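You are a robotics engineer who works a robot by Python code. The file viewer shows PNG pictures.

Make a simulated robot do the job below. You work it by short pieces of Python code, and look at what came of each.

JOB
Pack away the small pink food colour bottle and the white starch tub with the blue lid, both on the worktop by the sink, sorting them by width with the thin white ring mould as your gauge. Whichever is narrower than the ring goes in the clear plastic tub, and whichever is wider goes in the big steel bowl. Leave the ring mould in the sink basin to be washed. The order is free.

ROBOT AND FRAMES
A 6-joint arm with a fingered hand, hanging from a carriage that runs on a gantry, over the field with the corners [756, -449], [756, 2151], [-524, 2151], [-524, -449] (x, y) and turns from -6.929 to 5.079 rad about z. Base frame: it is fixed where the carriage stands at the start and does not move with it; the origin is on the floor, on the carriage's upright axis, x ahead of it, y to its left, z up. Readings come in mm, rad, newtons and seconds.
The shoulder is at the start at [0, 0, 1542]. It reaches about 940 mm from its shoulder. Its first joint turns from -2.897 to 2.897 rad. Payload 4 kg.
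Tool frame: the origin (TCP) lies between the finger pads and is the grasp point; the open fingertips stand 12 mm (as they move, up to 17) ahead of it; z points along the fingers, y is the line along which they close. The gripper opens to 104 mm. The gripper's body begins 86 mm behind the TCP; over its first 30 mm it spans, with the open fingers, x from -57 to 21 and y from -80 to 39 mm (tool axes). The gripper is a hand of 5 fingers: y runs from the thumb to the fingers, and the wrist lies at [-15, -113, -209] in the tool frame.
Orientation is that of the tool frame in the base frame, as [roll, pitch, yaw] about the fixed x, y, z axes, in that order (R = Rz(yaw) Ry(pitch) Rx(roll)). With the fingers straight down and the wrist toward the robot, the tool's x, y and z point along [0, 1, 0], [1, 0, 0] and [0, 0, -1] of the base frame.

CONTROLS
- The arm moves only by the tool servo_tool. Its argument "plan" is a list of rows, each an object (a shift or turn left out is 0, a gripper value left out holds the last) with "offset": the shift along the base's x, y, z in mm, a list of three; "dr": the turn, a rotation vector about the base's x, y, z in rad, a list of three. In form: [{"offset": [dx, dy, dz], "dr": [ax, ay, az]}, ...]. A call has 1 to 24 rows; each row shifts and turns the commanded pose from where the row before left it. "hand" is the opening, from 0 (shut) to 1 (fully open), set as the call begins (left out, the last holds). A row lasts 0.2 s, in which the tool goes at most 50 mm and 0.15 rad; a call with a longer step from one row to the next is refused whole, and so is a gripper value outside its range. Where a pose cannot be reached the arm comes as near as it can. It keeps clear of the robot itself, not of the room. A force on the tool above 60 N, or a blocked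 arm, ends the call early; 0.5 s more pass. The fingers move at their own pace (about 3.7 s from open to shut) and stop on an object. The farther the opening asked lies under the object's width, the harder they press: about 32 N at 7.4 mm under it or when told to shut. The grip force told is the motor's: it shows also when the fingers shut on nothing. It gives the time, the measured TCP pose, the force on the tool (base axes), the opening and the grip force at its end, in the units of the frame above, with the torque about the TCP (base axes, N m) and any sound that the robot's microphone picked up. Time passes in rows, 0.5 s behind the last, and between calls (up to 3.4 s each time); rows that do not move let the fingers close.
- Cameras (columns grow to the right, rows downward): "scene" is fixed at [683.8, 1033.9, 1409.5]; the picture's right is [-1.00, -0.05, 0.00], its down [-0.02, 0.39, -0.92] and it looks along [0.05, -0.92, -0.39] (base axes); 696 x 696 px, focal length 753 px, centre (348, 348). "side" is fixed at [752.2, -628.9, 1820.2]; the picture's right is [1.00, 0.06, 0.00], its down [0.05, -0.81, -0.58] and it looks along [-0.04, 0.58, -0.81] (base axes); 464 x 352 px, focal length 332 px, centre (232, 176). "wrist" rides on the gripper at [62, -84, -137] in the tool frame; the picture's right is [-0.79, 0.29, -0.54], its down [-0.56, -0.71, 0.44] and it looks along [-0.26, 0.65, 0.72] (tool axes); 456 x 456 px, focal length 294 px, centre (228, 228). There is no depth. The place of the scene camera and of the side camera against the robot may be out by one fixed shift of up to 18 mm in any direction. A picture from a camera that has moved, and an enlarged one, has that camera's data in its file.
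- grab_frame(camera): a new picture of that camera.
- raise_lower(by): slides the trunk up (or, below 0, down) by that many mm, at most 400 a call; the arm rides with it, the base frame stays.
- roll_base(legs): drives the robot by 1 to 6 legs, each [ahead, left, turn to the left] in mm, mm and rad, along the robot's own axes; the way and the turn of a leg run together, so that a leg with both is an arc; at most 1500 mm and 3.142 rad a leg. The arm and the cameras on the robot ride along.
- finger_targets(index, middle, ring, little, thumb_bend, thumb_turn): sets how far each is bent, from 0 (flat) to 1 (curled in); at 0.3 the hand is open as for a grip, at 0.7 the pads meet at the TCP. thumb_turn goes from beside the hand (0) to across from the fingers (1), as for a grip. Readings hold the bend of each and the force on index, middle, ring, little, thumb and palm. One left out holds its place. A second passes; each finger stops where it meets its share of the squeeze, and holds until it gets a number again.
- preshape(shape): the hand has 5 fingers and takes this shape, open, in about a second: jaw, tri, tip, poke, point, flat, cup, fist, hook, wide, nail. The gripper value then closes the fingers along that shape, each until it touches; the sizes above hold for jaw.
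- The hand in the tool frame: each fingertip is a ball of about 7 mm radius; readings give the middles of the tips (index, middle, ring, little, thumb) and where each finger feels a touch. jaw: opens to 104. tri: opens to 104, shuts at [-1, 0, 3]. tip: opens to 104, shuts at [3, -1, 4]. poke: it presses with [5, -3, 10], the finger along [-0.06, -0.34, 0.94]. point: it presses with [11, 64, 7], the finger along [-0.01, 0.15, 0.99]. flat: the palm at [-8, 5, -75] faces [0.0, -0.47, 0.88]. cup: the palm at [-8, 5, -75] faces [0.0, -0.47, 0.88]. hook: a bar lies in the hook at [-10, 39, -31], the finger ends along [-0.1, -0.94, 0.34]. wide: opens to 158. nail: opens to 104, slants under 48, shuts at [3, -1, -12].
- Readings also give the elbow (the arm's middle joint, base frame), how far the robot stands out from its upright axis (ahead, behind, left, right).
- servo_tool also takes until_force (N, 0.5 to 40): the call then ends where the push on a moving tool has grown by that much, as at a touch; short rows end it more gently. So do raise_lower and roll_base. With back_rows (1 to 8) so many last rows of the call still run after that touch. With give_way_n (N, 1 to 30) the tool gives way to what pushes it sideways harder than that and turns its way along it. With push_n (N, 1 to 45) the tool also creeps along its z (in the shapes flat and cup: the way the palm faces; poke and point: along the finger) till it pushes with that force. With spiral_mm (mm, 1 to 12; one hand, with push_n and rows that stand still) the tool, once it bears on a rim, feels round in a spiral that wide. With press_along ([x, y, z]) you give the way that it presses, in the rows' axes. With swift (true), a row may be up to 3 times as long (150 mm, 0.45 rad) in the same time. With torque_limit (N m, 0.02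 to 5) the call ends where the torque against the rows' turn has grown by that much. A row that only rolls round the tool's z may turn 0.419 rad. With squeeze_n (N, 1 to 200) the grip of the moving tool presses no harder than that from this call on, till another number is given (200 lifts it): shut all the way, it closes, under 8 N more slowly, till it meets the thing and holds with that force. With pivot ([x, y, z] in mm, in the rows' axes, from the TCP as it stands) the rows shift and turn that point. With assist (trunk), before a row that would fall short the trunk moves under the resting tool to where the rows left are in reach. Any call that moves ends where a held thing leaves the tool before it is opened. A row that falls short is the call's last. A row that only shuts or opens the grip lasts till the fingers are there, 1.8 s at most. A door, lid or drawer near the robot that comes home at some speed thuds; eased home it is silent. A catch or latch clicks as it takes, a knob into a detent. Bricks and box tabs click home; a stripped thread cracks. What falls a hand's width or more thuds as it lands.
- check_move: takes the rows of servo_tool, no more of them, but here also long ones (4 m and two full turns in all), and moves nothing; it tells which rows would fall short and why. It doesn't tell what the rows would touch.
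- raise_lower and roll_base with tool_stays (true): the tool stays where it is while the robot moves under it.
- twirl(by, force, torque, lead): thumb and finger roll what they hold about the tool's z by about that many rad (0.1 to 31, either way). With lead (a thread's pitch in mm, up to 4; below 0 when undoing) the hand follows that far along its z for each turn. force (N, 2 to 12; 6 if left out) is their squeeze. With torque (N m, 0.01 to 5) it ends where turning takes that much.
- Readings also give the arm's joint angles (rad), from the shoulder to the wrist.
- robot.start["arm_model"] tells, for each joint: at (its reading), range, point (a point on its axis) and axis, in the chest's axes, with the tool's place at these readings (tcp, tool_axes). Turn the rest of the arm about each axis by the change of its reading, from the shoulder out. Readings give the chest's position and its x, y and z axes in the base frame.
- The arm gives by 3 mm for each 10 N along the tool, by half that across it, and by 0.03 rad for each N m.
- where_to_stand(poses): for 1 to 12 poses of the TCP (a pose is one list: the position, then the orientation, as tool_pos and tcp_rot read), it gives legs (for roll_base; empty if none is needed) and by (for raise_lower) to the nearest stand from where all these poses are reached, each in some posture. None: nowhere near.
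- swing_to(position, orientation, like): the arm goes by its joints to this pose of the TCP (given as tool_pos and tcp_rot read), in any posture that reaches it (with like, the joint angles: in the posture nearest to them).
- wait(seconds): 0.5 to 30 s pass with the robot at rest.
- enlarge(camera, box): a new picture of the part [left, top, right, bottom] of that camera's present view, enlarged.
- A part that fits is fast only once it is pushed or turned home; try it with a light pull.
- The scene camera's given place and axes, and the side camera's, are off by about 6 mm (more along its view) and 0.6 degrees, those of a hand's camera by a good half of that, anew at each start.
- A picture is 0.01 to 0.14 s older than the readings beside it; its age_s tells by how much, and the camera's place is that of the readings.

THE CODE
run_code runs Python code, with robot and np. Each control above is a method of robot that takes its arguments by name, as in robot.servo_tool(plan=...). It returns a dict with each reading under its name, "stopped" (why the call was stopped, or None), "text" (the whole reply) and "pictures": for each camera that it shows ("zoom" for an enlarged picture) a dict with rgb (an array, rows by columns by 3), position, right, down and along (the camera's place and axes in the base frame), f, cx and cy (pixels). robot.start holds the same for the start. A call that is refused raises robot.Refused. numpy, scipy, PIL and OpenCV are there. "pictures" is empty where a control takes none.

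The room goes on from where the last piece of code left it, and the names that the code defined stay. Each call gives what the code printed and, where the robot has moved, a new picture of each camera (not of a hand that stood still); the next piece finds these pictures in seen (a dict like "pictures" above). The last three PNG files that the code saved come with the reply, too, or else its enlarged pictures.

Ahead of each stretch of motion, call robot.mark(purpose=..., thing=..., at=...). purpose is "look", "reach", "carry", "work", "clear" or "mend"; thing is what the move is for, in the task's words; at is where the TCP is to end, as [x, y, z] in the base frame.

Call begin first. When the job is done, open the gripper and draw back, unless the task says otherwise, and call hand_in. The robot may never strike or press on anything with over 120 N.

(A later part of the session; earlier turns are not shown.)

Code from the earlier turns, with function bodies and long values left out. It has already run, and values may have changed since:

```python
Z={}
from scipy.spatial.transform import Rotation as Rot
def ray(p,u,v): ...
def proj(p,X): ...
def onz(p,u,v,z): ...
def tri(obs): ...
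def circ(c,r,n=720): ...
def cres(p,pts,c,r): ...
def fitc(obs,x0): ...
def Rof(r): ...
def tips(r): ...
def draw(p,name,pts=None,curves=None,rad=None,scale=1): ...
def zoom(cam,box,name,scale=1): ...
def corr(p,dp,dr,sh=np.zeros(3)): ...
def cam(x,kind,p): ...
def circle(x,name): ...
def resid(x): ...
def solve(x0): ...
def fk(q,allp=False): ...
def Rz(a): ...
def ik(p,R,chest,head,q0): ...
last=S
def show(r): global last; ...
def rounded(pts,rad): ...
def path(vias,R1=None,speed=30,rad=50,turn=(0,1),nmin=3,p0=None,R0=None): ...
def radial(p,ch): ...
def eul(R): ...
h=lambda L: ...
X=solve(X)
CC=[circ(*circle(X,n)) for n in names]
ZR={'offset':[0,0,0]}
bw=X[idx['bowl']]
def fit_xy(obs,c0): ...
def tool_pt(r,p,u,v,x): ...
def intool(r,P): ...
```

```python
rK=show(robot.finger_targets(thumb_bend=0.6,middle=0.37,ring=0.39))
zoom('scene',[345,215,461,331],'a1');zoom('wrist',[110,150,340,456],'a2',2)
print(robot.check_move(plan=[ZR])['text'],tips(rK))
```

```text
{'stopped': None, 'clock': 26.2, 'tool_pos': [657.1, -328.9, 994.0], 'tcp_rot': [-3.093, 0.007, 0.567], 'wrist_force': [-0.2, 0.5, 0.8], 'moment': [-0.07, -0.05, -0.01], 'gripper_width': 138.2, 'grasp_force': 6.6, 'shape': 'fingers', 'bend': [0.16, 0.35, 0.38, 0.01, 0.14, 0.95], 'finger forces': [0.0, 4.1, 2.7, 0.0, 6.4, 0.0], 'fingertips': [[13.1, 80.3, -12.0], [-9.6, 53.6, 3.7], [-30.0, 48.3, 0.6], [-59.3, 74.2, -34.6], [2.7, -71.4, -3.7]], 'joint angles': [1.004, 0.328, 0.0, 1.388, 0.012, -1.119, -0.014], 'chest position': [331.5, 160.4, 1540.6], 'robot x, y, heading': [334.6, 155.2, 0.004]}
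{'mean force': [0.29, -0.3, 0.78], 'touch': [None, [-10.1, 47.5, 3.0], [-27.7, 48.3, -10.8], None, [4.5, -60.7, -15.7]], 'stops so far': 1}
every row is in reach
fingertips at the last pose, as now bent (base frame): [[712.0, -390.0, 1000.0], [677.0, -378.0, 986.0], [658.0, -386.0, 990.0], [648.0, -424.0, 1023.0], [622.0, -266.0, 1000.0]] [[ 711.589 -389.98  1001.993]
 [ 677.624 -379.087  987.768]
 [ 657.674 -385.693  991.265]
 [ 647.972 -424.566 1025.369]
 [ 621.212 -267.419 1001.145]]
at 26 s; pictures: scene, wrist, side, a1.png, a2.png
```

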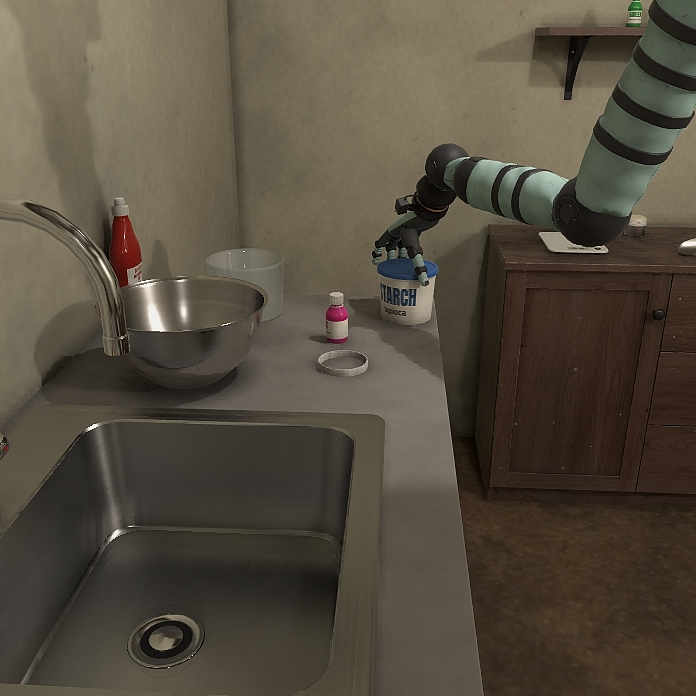

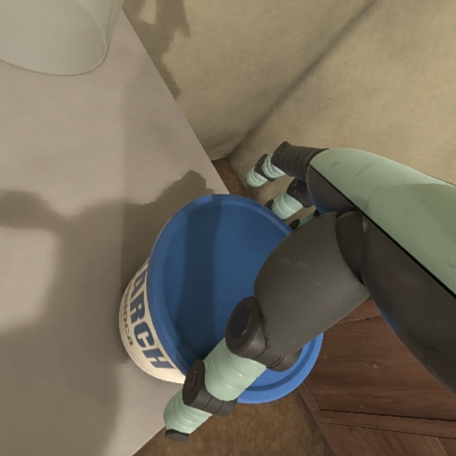

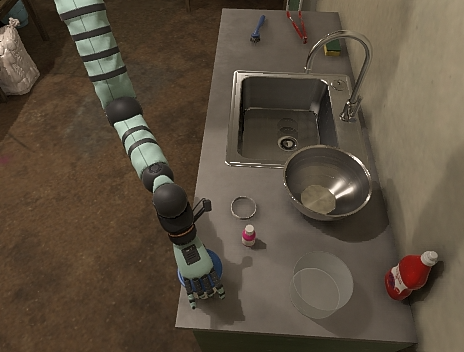

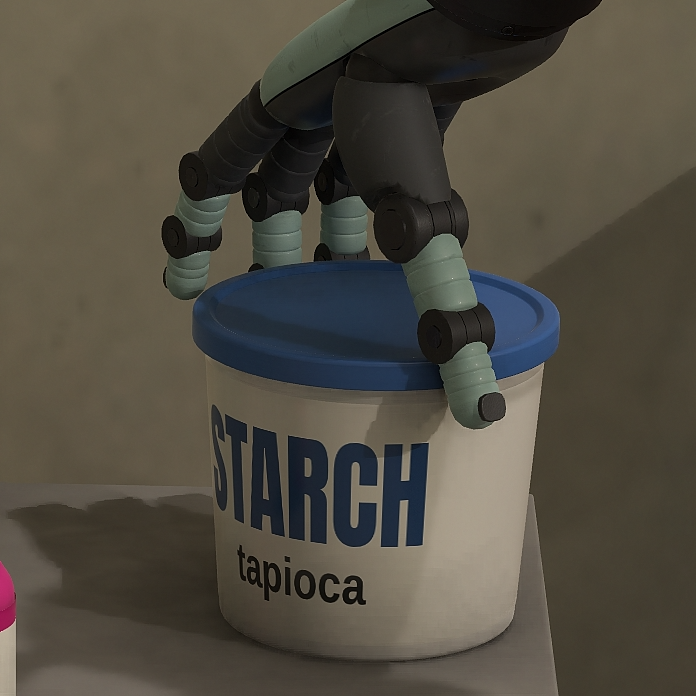

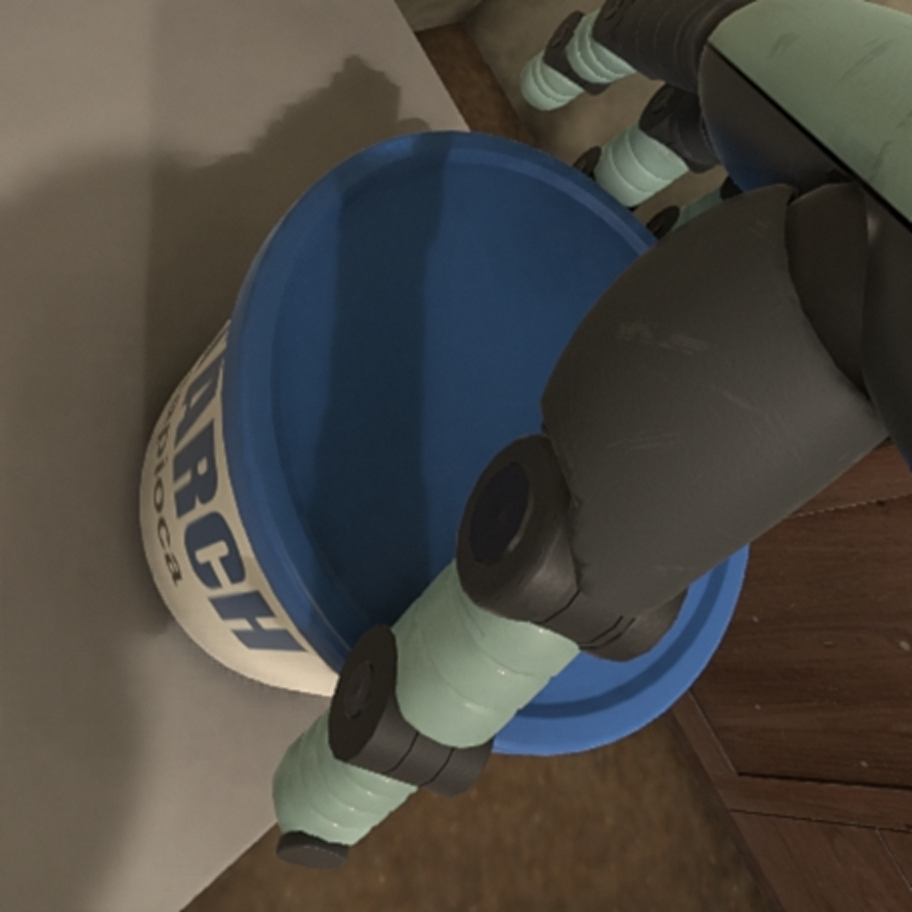

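```python
r=show(robot.finger_targets(middle=0.24,ring=0.26))
rL=show(robot.finger_targets(thumb_bend=0.6))
zoom('scene',[345,215,461,331],'a1');zoom('wrist',[110,150,340,456],'a2',2)
print(robot.check_move(plan=[ZR])['text'],tips(rL))
```

```text
{'stopped': None, 'clock': 27.3, 'tool_pos': [656.6, -328.8, 993.4], 'tcp_rot': [-3.089, 0.004, 0.569], 'wrist_force': [0.2, -0.1, 0.3], 'moment': [0.03, 0.02, 0.01], 'gripper_width': 138.1, 'grasp_force': 0.0, 'shape': 'fingers', 'bend': [0.16, 0.24, 0.26, 0.02, 0.0, 0.94], 'finger forces': [0.0, 0.1, 0.0, 0.0, 0.1, 0.0], 'fingertips': [[13.1, 80.3, -12.0], [-9.3, 70.0, 2.9], [-31.9, 64.7, -1.8], [-59.2, 72.9, -33.7], [4.3, -71.8, -4.5]], 'joint angles': [1.004, 0.33, 0.0, 1.386, 0.01, -1.122, -0.012], 'chest position': [331.5, 160.4, 1540.6], 'robot x, y, heading': [334.6, 155.1, 0.004]}
{'mean force': [-0.28, -0.01, -0.19], 'stops so far': 1}
{'stopped': None, 'clock': 28.8, 'tool_pos': [656.4, -328.2, 993.7], 'tcp_rot': [-3.082, 0.002, 0.56], 'wrist_force': [-0.1, -1.3, 3.2], 'moment': [0.11, 0.08, 0.03], 'gripper_width': 115.9, 'grasp_force': 22.1, 'shape': 'fingers', 'bend': [0.16, 0.22, 0.24, 0.02, 0.0, 0.91], 'finger forces': [0.0, 11.0, 11.1, 0.0, 22.4, 0.0], 'fingertips': [[13.1, 80.3, -12.0], [-10.2, 72.0, 0.2], [-31.2, 67.5, -3.4], [-59.2, 72.9, -33.7], [11.2, -49.3, 4.3]], 'joint angles': [1.002, 0.335, 0.0, 1.386, 0.019, -1.134, -0.01], 'chest position': [331.5, 160.3, 1540.6], 'robot x, y, heading': [334.6, 155.1, 0.004]}
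{'mean force': [-0.46, -0.08, 2.29], 'touch': [None, [-9.1, 69.1, -21.0], [-29.8, 62.0, -19.7], None, [9.3, -43.9, -13.7]], 'stops so far': 1}
every row is in reach
fingertips at the last pose, as now bent (base frame): [[712.0, -390.0, 1000.0], [688.0, -395.0, 988.0], [666.0, -402.0, 992.0], [648.0, -423.0, 1023.0], [641.0, -281.0, 991.0]] [[ 710.469 -389.753 1000.87 ]
 [ 685.922 -394.507  989.233]
 [ 665.864 -402.033  993.136]
 [ 646.013 -422.971 1023.117]
 [ 639.61  -280.34   992.321]]
at 29 s; pictures: scene, wrist, side, a1.png, a2.png
```

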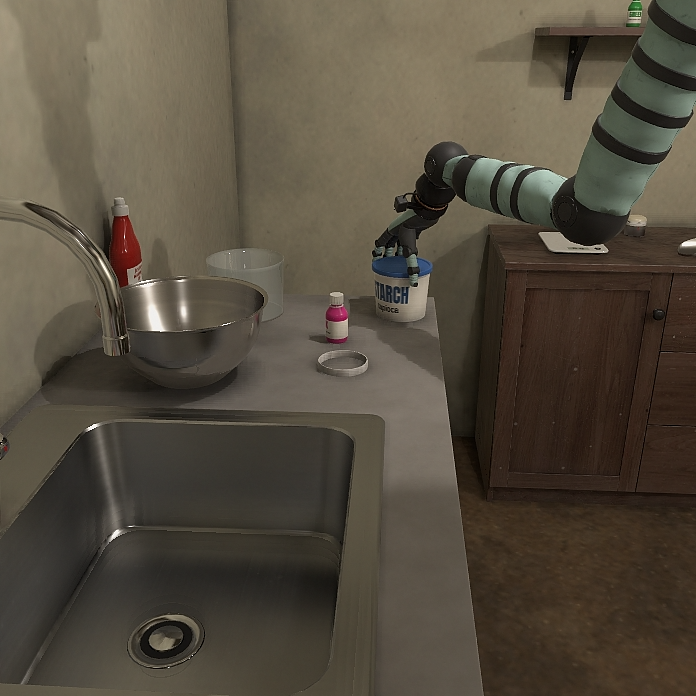

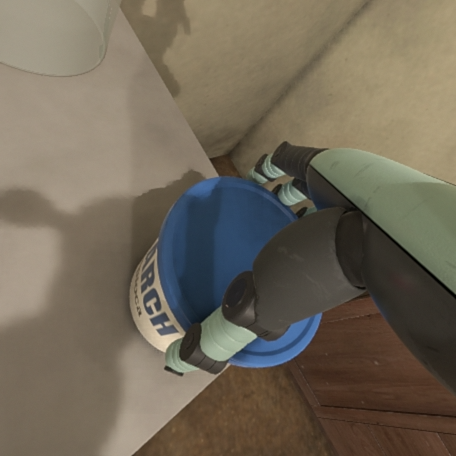

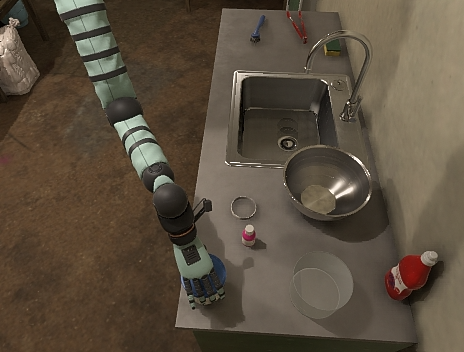

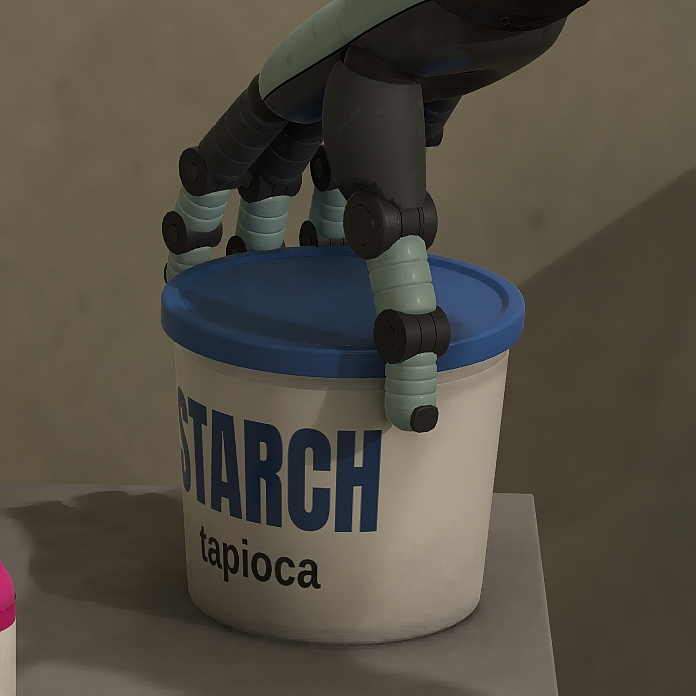

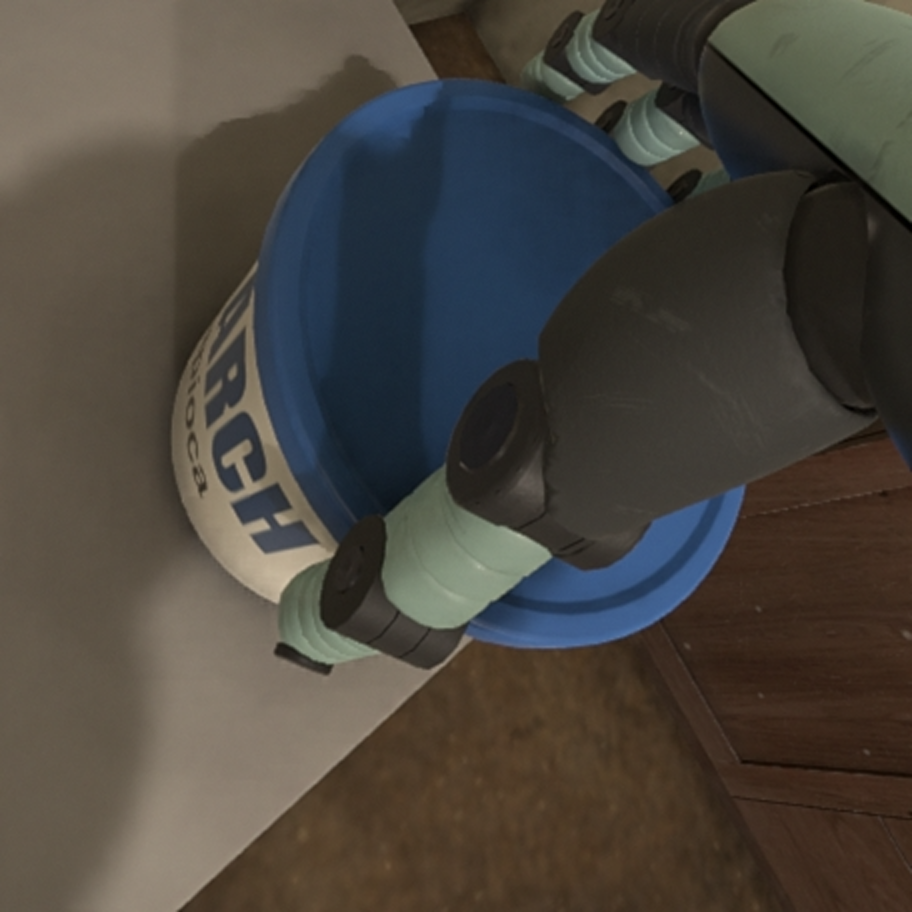

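```python
robot.mark(purpose='carry',thing='white starch tub with the blue lid',at=[float(bw[0]-10),float(bw[1]+7),996.])
rM=show(robot.servo_tool(plan=[{'offset':[0,0,z]} for z in (1.5,2.5,3,3,2)]+[ZR]*2))
zoom('scene',[345,215,461,331],'a1');zoom('wrist',[110,150,340,456],'a2',2)
print(robot.check_move(plan=[ZR])['text'],tips(rM))
```

```text
{'stopped': None, 'clock': 30.3, 'tool_pos': [656.3, -328.4, 1004.4], 'tcp_rot': [-3.084, 0.006, 0.558], 'wrist_force': [-0.3, 0.5, -2.1], 'moment': [0.04, -0.03, -0.03], 'gripper_width': 116.0, 'grasp_force': 21.3, 'shape': 'fingers', 'bend': [0.16, 0.22, 0.25, 0.02, 0.0, 0.91], 'finger forces': [0.1, 10.8, 10.1, 0.0, 21.3, 0.0], 'fingertips': [[13.1, 80.3, -12.0], [-9.5, 72.6, 0.2], [-31.2, 67.5, -3.4], [-59.2, 72.9, -33.7], [11.2, -49.3, 4.3]], 'joint angles': [1.0, 0.335, 0.0, 1.415, 0.024, -1.162, -0.016], 'chest position': [331.4, 160.5, 1540.6], 'robot x, y, heading': [334.6, 155.1, 0.004]}
{'mean force': [0.28, 0.0, -1.35], 'touch': [None, [-8.8, 67.8, -20.9], [-30.7, 62.0, -19.7], None, [8.7, -43.6, -11.7]], "joints allow a turn about the tool's z of": [1.222, -1.047], 'stops so far': 1}
every row is in reach
fingertips at the last pose, as now bent (base frame): [[712.0, -390.0, 1012.0], [688.0, -395.0, 999.0], [666.0, -402.0, 1004.0], [648.0, -423.0, 1035.0], [641.0, -281.0, 1003.0]] [[ 710.264 -390.033 1011.679]
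 [ 686.59  -394.92  1000.078]
 [ 665.616 -402.254 1004.096]
 [ 645.793 -423.037 1034.203]
 [ 639.602 -280.512 1002.878]]
at 30 s; pictures: scene, wrist, side, a1.png, a2.png
```

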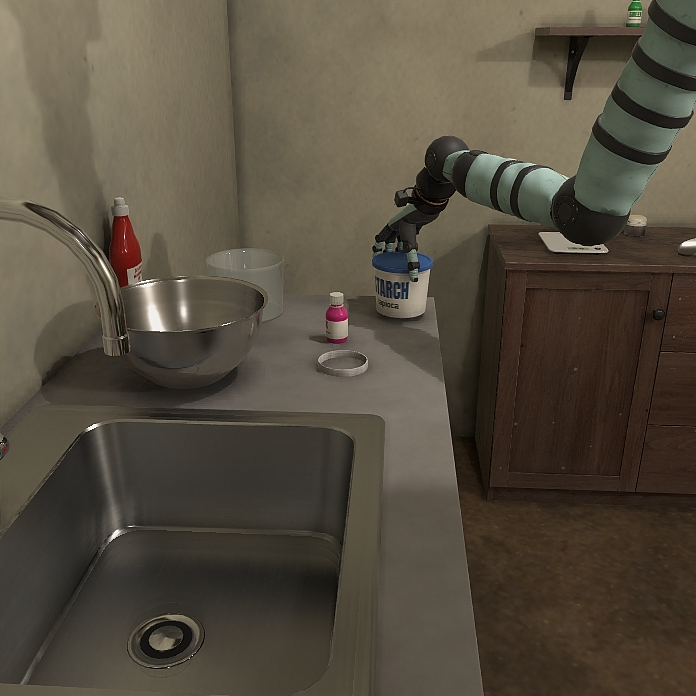

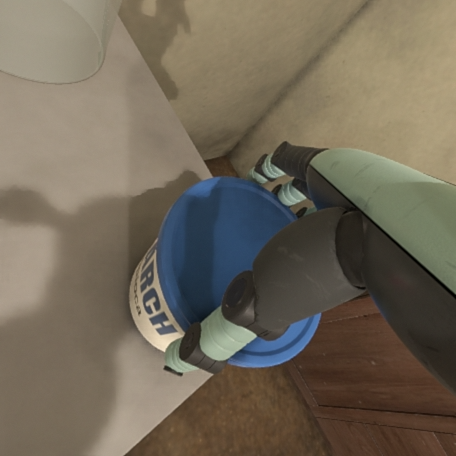

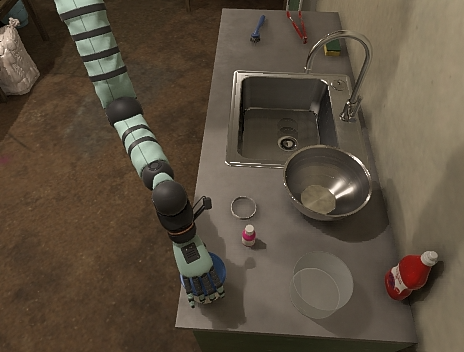

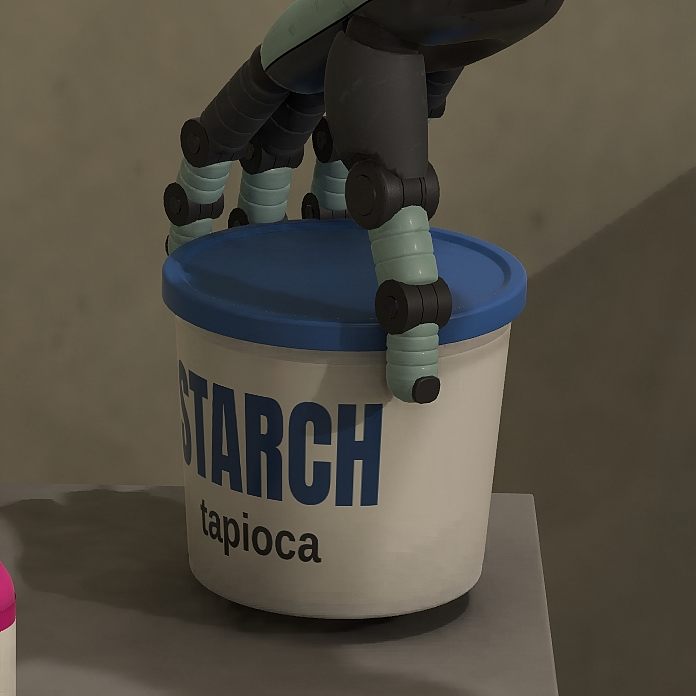

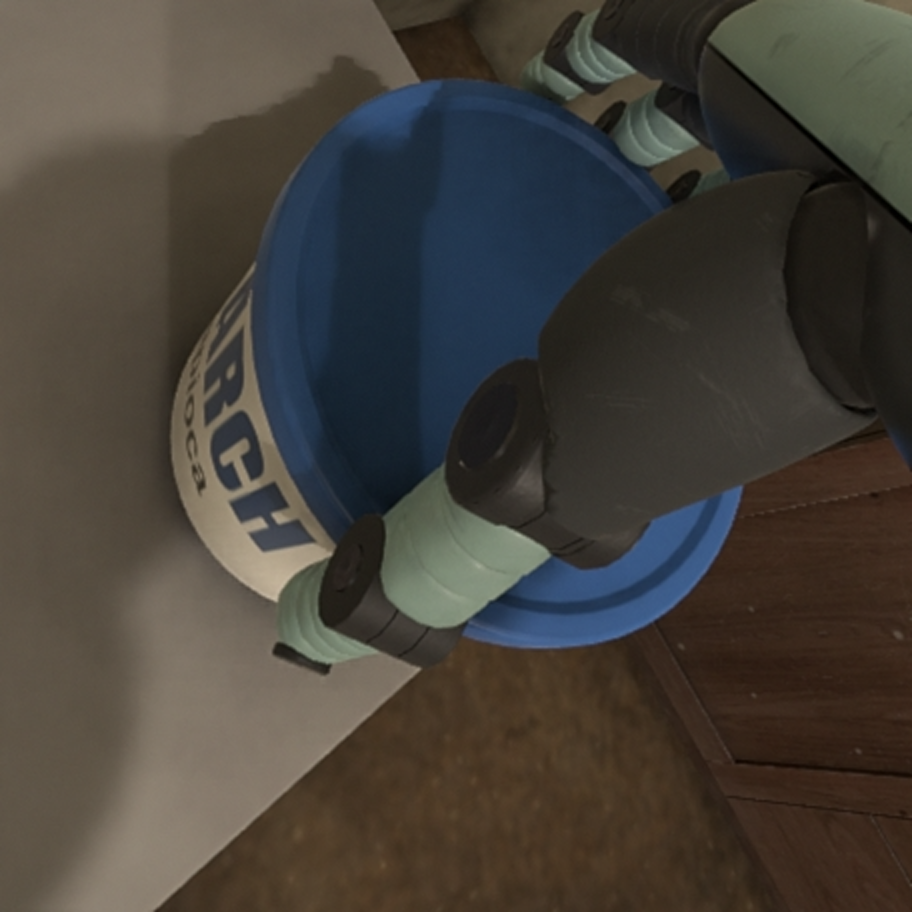

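```python
q=cam(X,'wrist',Z['a2']);qs=cam(X,'scene',Z['a1'])
cfit,e=fitc([(q,h([(450,79),(560,107),(655,190),(741,495),(690,598),(560,648),(340,118)])),(qs,[(163,272),(526,272),(300,222)])],[660,-340,1019,56.5])
print(cfit,e,intool(rM,cfit[:3]))
off=intool(rM,cfit[:3])
ch=np.array(last['chest position'])
def radial_rows(Pp,ch,yaw0=None):
    ys=np.array([radial(p,ch) for p in Pp])
    if yaw0 is not None: ys=ys+(yaw0-ys[0])*np.clip(1-np.arange(len(ys))/5,0,1)
    return [{'offset':[float(v) for v in d],'dr':[0,0,float(a)]} for d,a in zip(np.diff(Pp,axis=0),np.diff(ys))],ys
def simulate(rows,r=None,pr=True):
    r=r or last
    p=np.array(r['tool_pos'],float);R=Rof(r);q=np.array(r['joint angles']);c=np.array(r['chest position'])
    for w in rows:
        p=p+w.get('offset',[0,0,0]);R=Rot.from_rotvec(w.get('dr',[0,0,0])).as_matrix()@R
        q,e=ik(p,R,c,0,q)
        if pr: print(p.round(0),q.round(2),round(e,1))
    return p,R
yaw0=last['tcp_rot'][2]-np.pi/2
yb=radial(bw[:2]+[-10,8],ch); Rb=Rz(yb-yaw0)@Rof(last)
B=np.r_[bw[:2]-(Rb@off)[:2],1012.]; print(B,yb)
_,Pp=path([[790,-330,1110],[895,-215,1148],np.r_[B[:2],1148],B],speed=30,rad=[90,90,90])
rows,ys=radial_rows(Pp,ch,yaw0); simulate(rows)
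print(max(np.linalg.norm(w['offset']) for w in rows))
print(robot.check_move(plan=rows)['text'])
```

```text
[ 659.345 -337.756 1019.794   56.692] 0.6319591373546969 [ -2.463   8.648 -15.903]
[ 986.636  -33.917 1012.   ] -0.30712072995254724
[ 659. -328. 1007.] [ 1.    0.34  0.    1.41  0.03 -1.17 -0.02] 0.0
[ 668. -329. 1013.] [ 0.99  0.36  0.    1.41  0.03 -1.18 -0.02] 0.0
[ 681. -329. 1024.] [ 0.97  0.38  0.    1.41  0.03 -1.2  -0.02] 0.0
[ 699. -329. 1038.] [ 0.94  0.42  0.    1.39  0.03 -1.22 -0.02] 0.0
[ 721. -329. 1055.] [ 0.92  0.46  0.    1.38  0.03 -1.25 -0.02] 0.0
[ 745. -327. 1074.] [ 0.88  0.51  0.    1.35  0.03 -1.28 -0.03] 0.0
[ 772. -321. 1092.] [ 0.85  0.56  0.    1.33  0.03 -1.3  -0.03] 0.0
[ 798. -309. 1108.] [ 0.8   0.6   0.    1.31  0.04 -1.32 -0.03] 0.0
[ 823. -291. 1121.] [ 0.76  0.62  0.    1.31  0.04 -1.34 -0.04] 0.0
[ 846. -269. 1130.] [ 0.71  0.64  0.    1.31  0.05 -1.36 -0.04] 0.0
[ 867. -244. 1137.] [ 0.66  0.64  0.    1.32  0.05 -1.38 -0.05] 0.0
[ 886. -218. 1142.] [ 0.61  0.65  0.    1.33  0.06 -1.39 -0.05] 0.0
[ 904. -190. 1145.] [ 0.56  0.65  0.    1.33  0.06 -1.4  -0.06] 0.0
[ 921. -162. 1147.] [ 0.51  0.66  0.    1.33  0.07 -1.4  -0.06] 0.0
[ 937. -132. 1148.] [ 0.46  0.66  0.    1.33  0.07 -1.4  -0.06] 0.0
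[ 952. -103. 1147.] [ 0.41  0.66  0.    1.32  0.06 -1.4  -0.06] 0.0
[ 966.  -74. 1140.] [ 0.37  0.66  0.    1.29  0.05 -1.37 -0.05] 0.0
[ 978.  -50. 1121.] [ 0.33  0.66  0.    1.24  0.03 -1.31 -0.03] 0.0
[ 985.  -38. 1094.] [ 0.31  0.65  0.    1.17  0.02 -1.23 -0.02] 0.0
[ 986.  -34. 1066.] [ 0.31  0.65  0.    1.1   0.02 -1.16 -0.02] 0.0
[ 987.  -34. 1044.] [ 0.31  0.64  0.    1.03  0.02 -1.09 -0.01] 0.0
[ 987.  -34. 1026.] [ 0.31  0.65  0.    0.97  0.01 -1.03 -0.01] 0.0
[ 987.  -34. 1016.] [ 0.31  0.65  0.    0.93  0.01 -1.   -0.01] 0.0
[ 987.  -34. 1012.] [ 0.31  0.65  0.    0.92  0.01 -0.98 -0.01] 0.0
33.193698706055294
every row is in reach
fingertips at the last pose, as now bent (base frame): [[1069.0, -46.0, 1019.0], [1054.0, -65.0, 1007.0], [1042.0, -85.0, 1011.0], [1042.0, -113.0, 1042.0], [944.0, -9.0, 1011.0]]
at 30 s; pictures: scene, wrist, side
```

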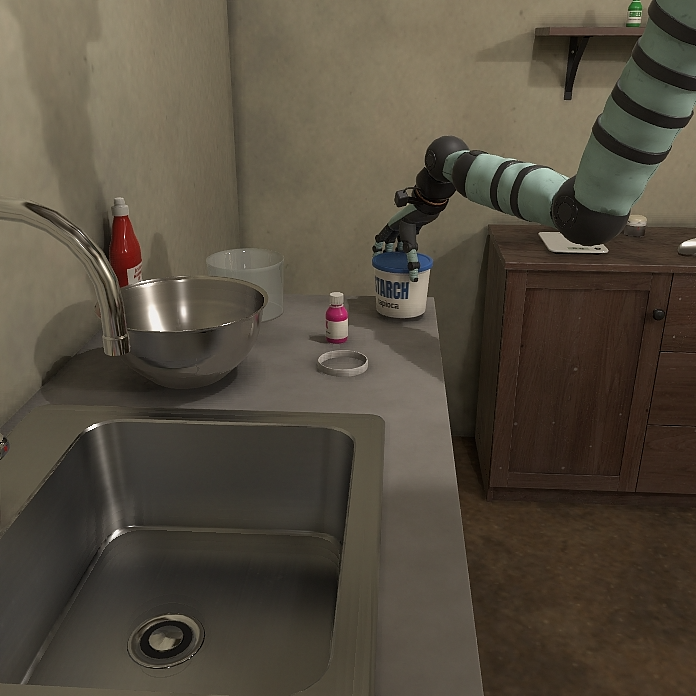

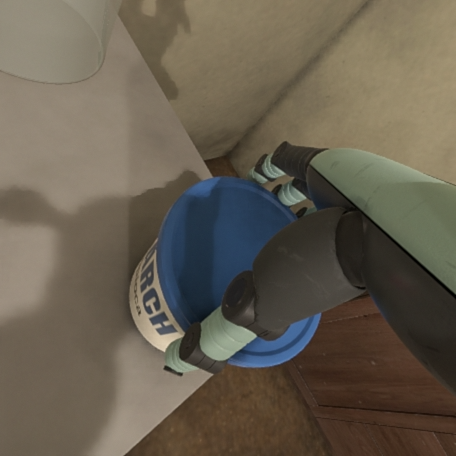

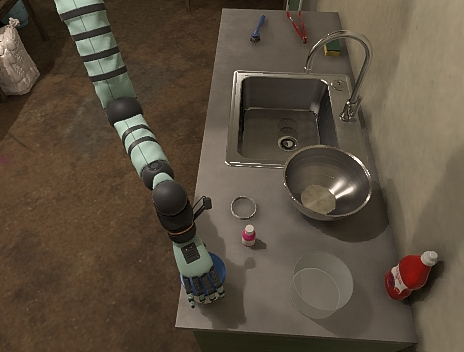

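```python
robot.mark(purpose='carry',thing='white starch tub with the blue lid',at=[float(B[0]),float(B[1]),997.])
rN=show(robot.servo_tool(plan=rows))
zoom('scene',[90,200,300,410],'a1');zoom('side',[275,135,385,235],'a3',2)
g=robot.grab_frame(camera='wrist')['pictures']['wrist']
draw(cam(X,'wrist',g),'a2',curves=CC[7:9],scale=2)
```

```text
{'stopped': None, 'clock': 35.4, 'tool_pos': [987.9, -33.9, 1011.6], 'tcp_rot': [-3.084, 0.004, 1.259], 'wrist_force': [-0.2, 0.2, -1.4], 'moment': [0.04, 0.02, 0.02], 'gripper_width': 116.0, 'grasp_force': 21.1, 'shape': 'fingers', 'bend': [0.16, 0.22, 0.25, 0.02, 0.0, 0.91], 'finger forces': [0.1, 10.9, 10.2, 0.1, 21.5, 0.1], 'fingertips': [[13.1, 80.3, -12.0], [-9.5, 72.6, 0.2], [-31.2, 67.5, -3.4], [-59.2, 72.9, -33.7], [12.1, -50.3, 3.4]], 'joint angles': [0.304, 0.653, 0.0, 0.915, 0.014, -0.979, -0.009], 'chest position': [331.4, 160.5, 1540.6], 'robot x, y, heading': [334.6, 155.1, 0.004]}
{'touch': [None, [-8.7, 68.7, -19.4], [-29.2, 61.8, -20.2], None, [10.8, -44.0, -11.5]], "joints allow a turn about the tool's z of": [0.698, -0.524], 'stops so far': 1}
at 36 s; pictures: scene, wrist, side, a1.png, a3.png, a2.png
```

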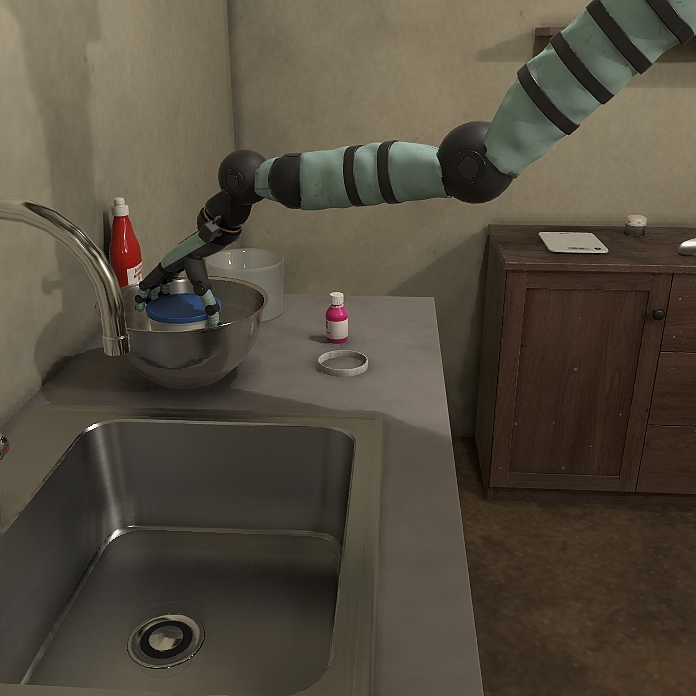

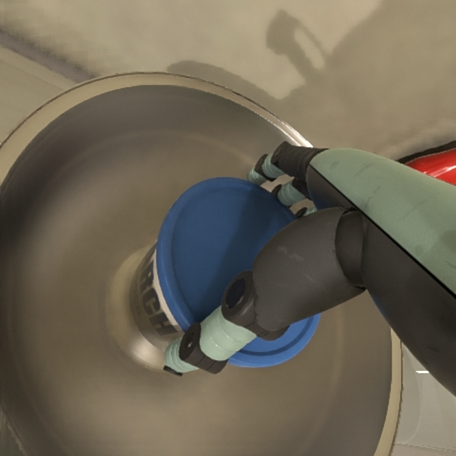

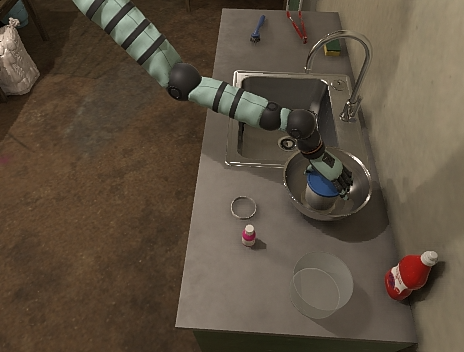

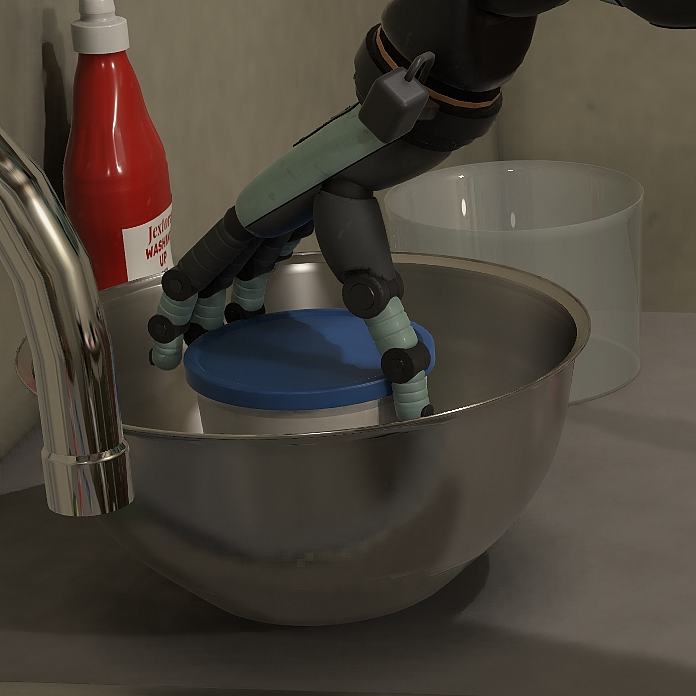

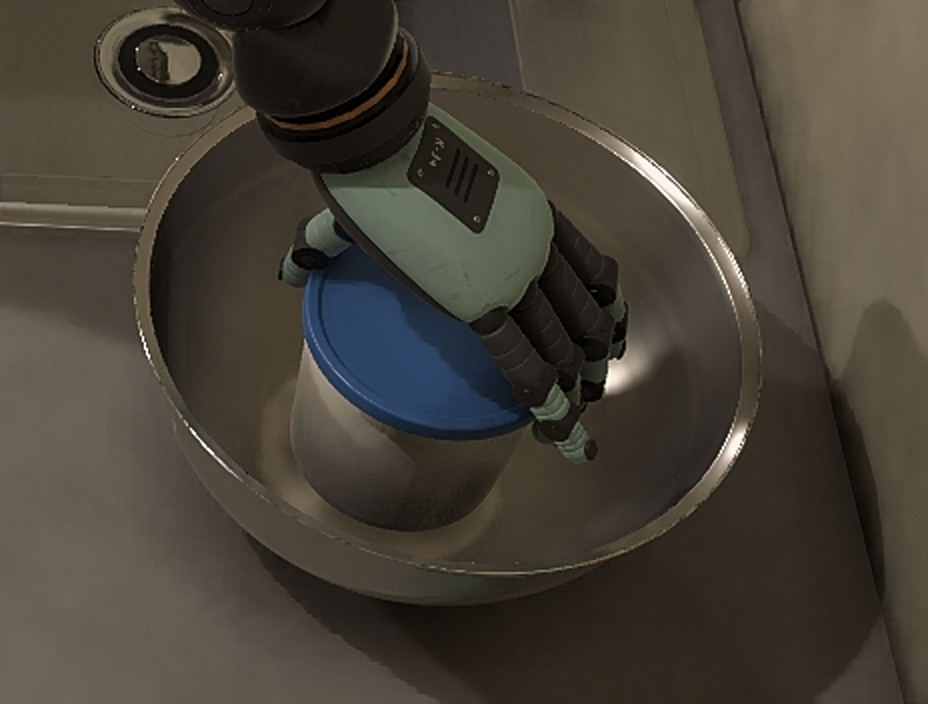

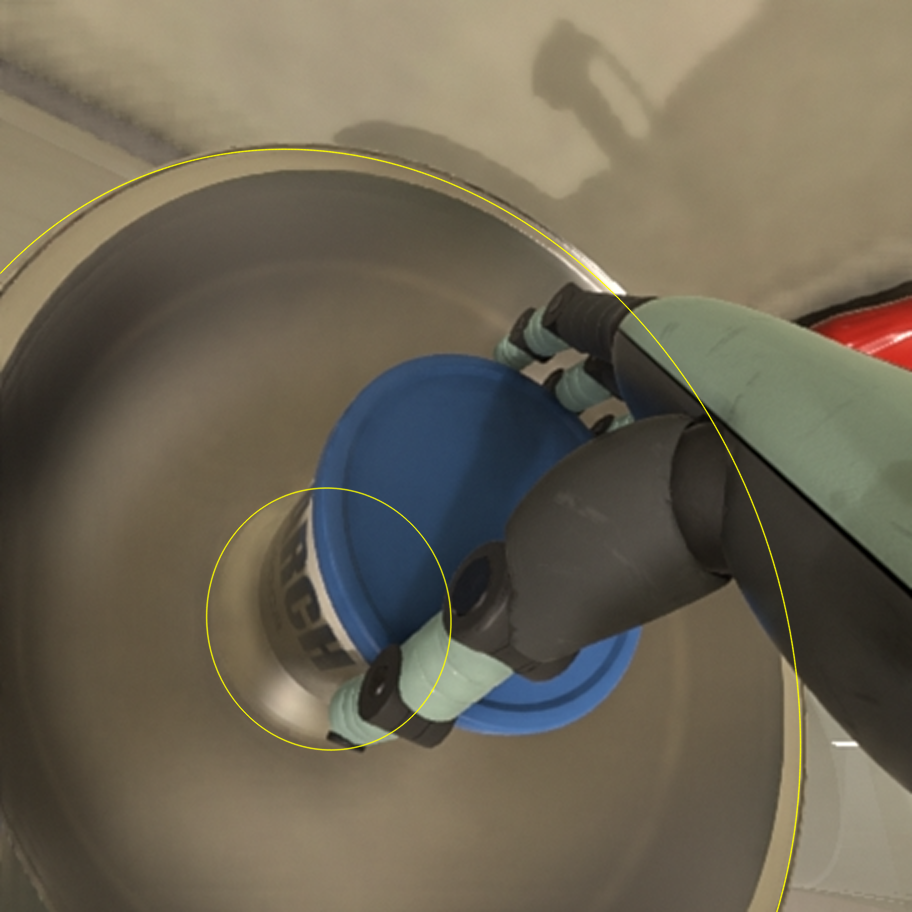

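```python
rows=[{'offset':[0,-0.5,-z]} for z in (3,4,4)]+[{'offset':[0,0,-2]}]*6
rO=show(robot.servo_tool(plan=rows,until_force=2.5))
```

```text
{'stopped': "stopped in row 6: the force on the tool changed by as much as was asked; the commanded pose now lies on the row's line, as far along as the tool got", 'clock': 37.2, 'tool_pos': [987.7, -35.2, 999.3], 'tcp_rot': [-3.083, 0.006, 1.269], 'wrist_force': [0.2, -0.7, -1.1], 'moment': [0.02, 0.03, 0.0], 'gripper_width': 116.0, 'grasp_force': 21.4, 'shape': 'fingers', 'bend': [0.16, 0.22, 0.25, 0.02, 0.0, 0.91], 'finger forces': [0.1, 10.9, 10.3, 0.0, 21.8, 0.0], 'fingertips': [[13.1, 80.3, -12.0], [-9.5, 72.6, 0.2], [-31.2, 67.5, -3.4], [-59.2, 72.9, -33.7], [12.1, -50.3, 3.4]], 'joint angles': [0.311, 0.667, 0.0, 0.853, -0.002, -0.932, -0.009], 'chest position': [331.4, 160.5, 1540.6], 'robot x, y, heading': [334.6, 155.1, 0.004]}
{'touch': [None, [-9.2, 67.9, -19.2], [-30.0, 61.6, -20.2], None, [9.6, -43.7, -13.3]], "joints allow a turn about the tool's z of": [0.698, -0.524], 'stops so far': 1, 'stopped in row 6': "the force on the tool changed by as much as was asked; the commanded pose now lies on the row's line, as far along as the tool got"}
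at 37 s; pictures: scene, wrist, side
```

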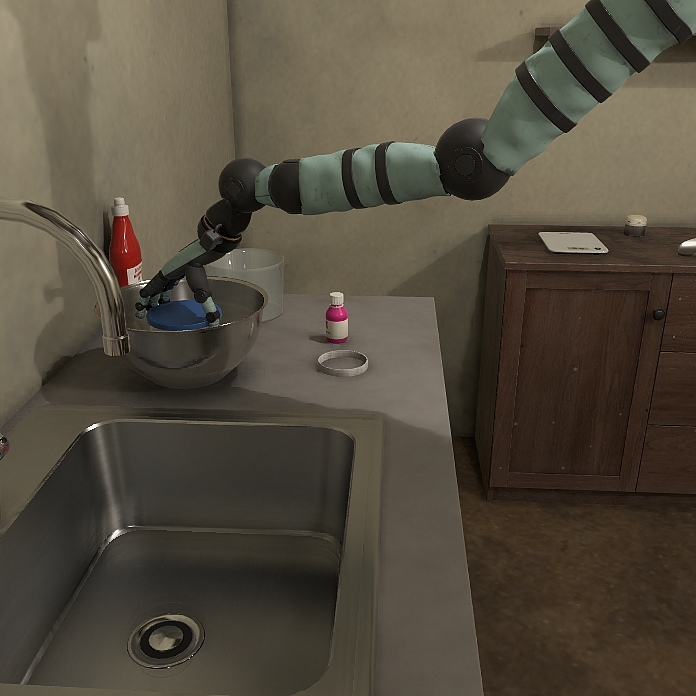

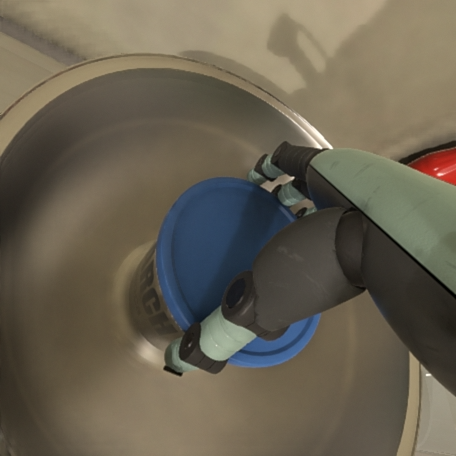

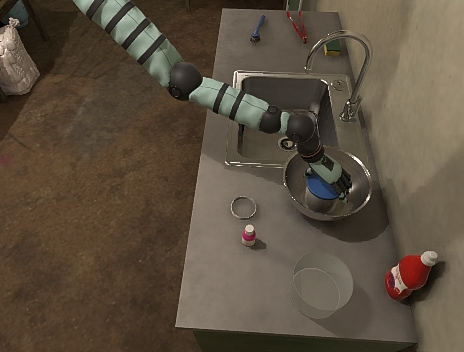

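```python
p=np.array(last['tool_pos'])
robot.mark(purpose='clear',thing='white starch tub with the blue lid',at=[float(p[0]),float(p[1]),1058.])
r=show(robot.preshape(shape='wide'))
assert r['gripper_width']>138 and max(r['finger forces'])<0.6
rows,Pp=path([np.r_[p[:2],1058]],None,speed=20)
rP=show(robot.servo_tool(plan=rows))
zoom('scene',[90,200,300,410],'a1');zoom('side',[275,135,385,235],'a3',2)
```

```text
{'stopped': None, 'clock': 38.1, 'tool_pos': [988.1, -35.3, 999.6], 'tcp_rot': [-3.085, 0.006, 1.269], 'wrist_force': [0.9, -0.4, -0.5], 'moment': [0.0, -0.03, 0.0], 'gripper_width': 125.6, 'grasp_force': 0.0, 'shape': 'wide', 'bend': [0.12, 0.2, 0.22, 0.0, 0.08, 0.91], 'finger forces': [0.1, 0.0, 0.0, 0.1, 0.1, 0.1], 'fingertips': [[14.4, 84.6, -15.0], [-9.8, 76.0, -2.0], [-31.9, 70.7, -6.0], [-60.8, 75.7, -37.0], [11.1, -54.5, 3.5]], 'joint angles': [0.311, 0.665, 0.0, 0.857, 0.0, -0.93, -0.009], 'chest position': [331.5, 160.4, 1540.6], 'robot x, y, heading': [334.6, 155.1, 0.004]}
{'stops so far': 1}
Traceback (most recent call last):
  File "code34", line 5, in <module>
    assert r['gripper_width']>138 and max(r['finger forces'])<0.6
           ^^^^^^^^^^^^^^^^^^^^^^^^^^^^^^^^^^^^^^^^^^^^^^^^^^^^^^
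AssertionError
at 38 s; pictures: scene, wrist, side
```

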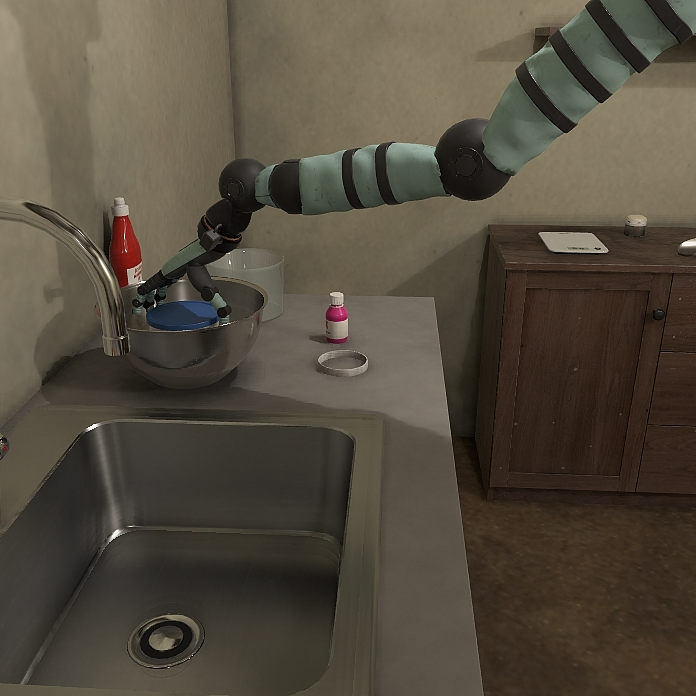

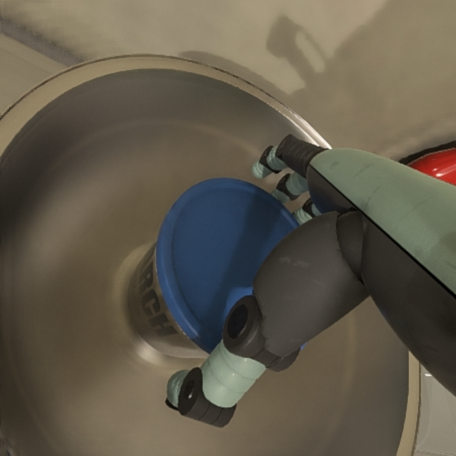

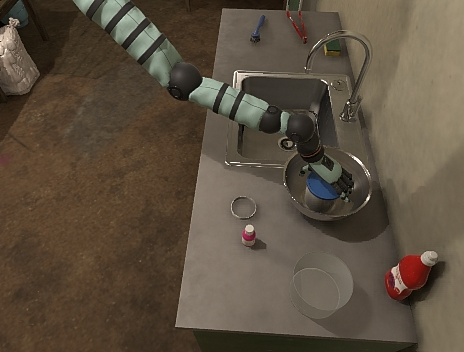

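```python
cm=robot.check_move(plan=[ZR]); print(cm['text'])
import re,ast
tp=np.array(ast.literal_eval(cm['text'].split('(base frame): ')[1].split('\n')[0]))
cen=np.array(rO['tool_pos'])+Rof(rO)@off
d=np.linalg.norm(tp[:,:2]-cen[:2],axis=1); print(cen,d)
assert d.min()>68
p=np.array(last['tool_pos'])
rows,Pp=path([np.r_[p[:2],1058]],None,speed=20)
rP=show(robot.servo_tool(plan=rows))
zoom('scene',[90,200,300,410],'a1');zoom('side',[275,135,385,235],'a3',2)
```

```text
every row is in reach
fingertips at the last pose, as now bent (base frame): [[1074.0, -48.0, 1012.0], [1068.0, -71.0, 1011.0], [1061.0, -94.0, 1014.0], [1045.0, -116.0, 1035.0], [909.0, -9.0, 1018.0]]
[ 996.127  -40.307 1014.684] [78.252 78.152 84.211 90.1   92.581]
{'stopped': None, 'clock': 39.9, 'tool_pos': [987.6, -35.3, 1058.1], 'tcp_rot': [-3.085, 0.006, 1.269], 'wrist_force': [0.5, -0.6, 1.3], 'moment': [0.02, -0.02, 0.0], 'gripper_width': 154.5, 'grasp_force': 0.1, 'shape': 'wide', 'bend': [0.12, 0.13, 0.11, 0.0, 0.0, 0.95], 'finger forces': [0.1, 0.1, 0.0, 0.0, 0.0, 0.0], 'fingertips': [[14.3, 85.0, -17.0], [-9.5, 86.8, -17.3], [-33.8, 84.7, -19.5], [-60.0, 76.9, -38.2], [1.0, -83.8, -14.3]], 'joint angles': [0.309, 0.646, 0.0, 1.068, 0.0, -1.124, -0.01], 'chest position': [331.5, 160.4, 1540.6], 'robot x, y, heading': [334.6, 155.1, 0.004]}
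{"joints allow a turn about the tool's z of": [0.873, -0.698], 'stops so far': 1}
at 40 s; pictures: scene, wrist, side, a1.png, a3.png
```

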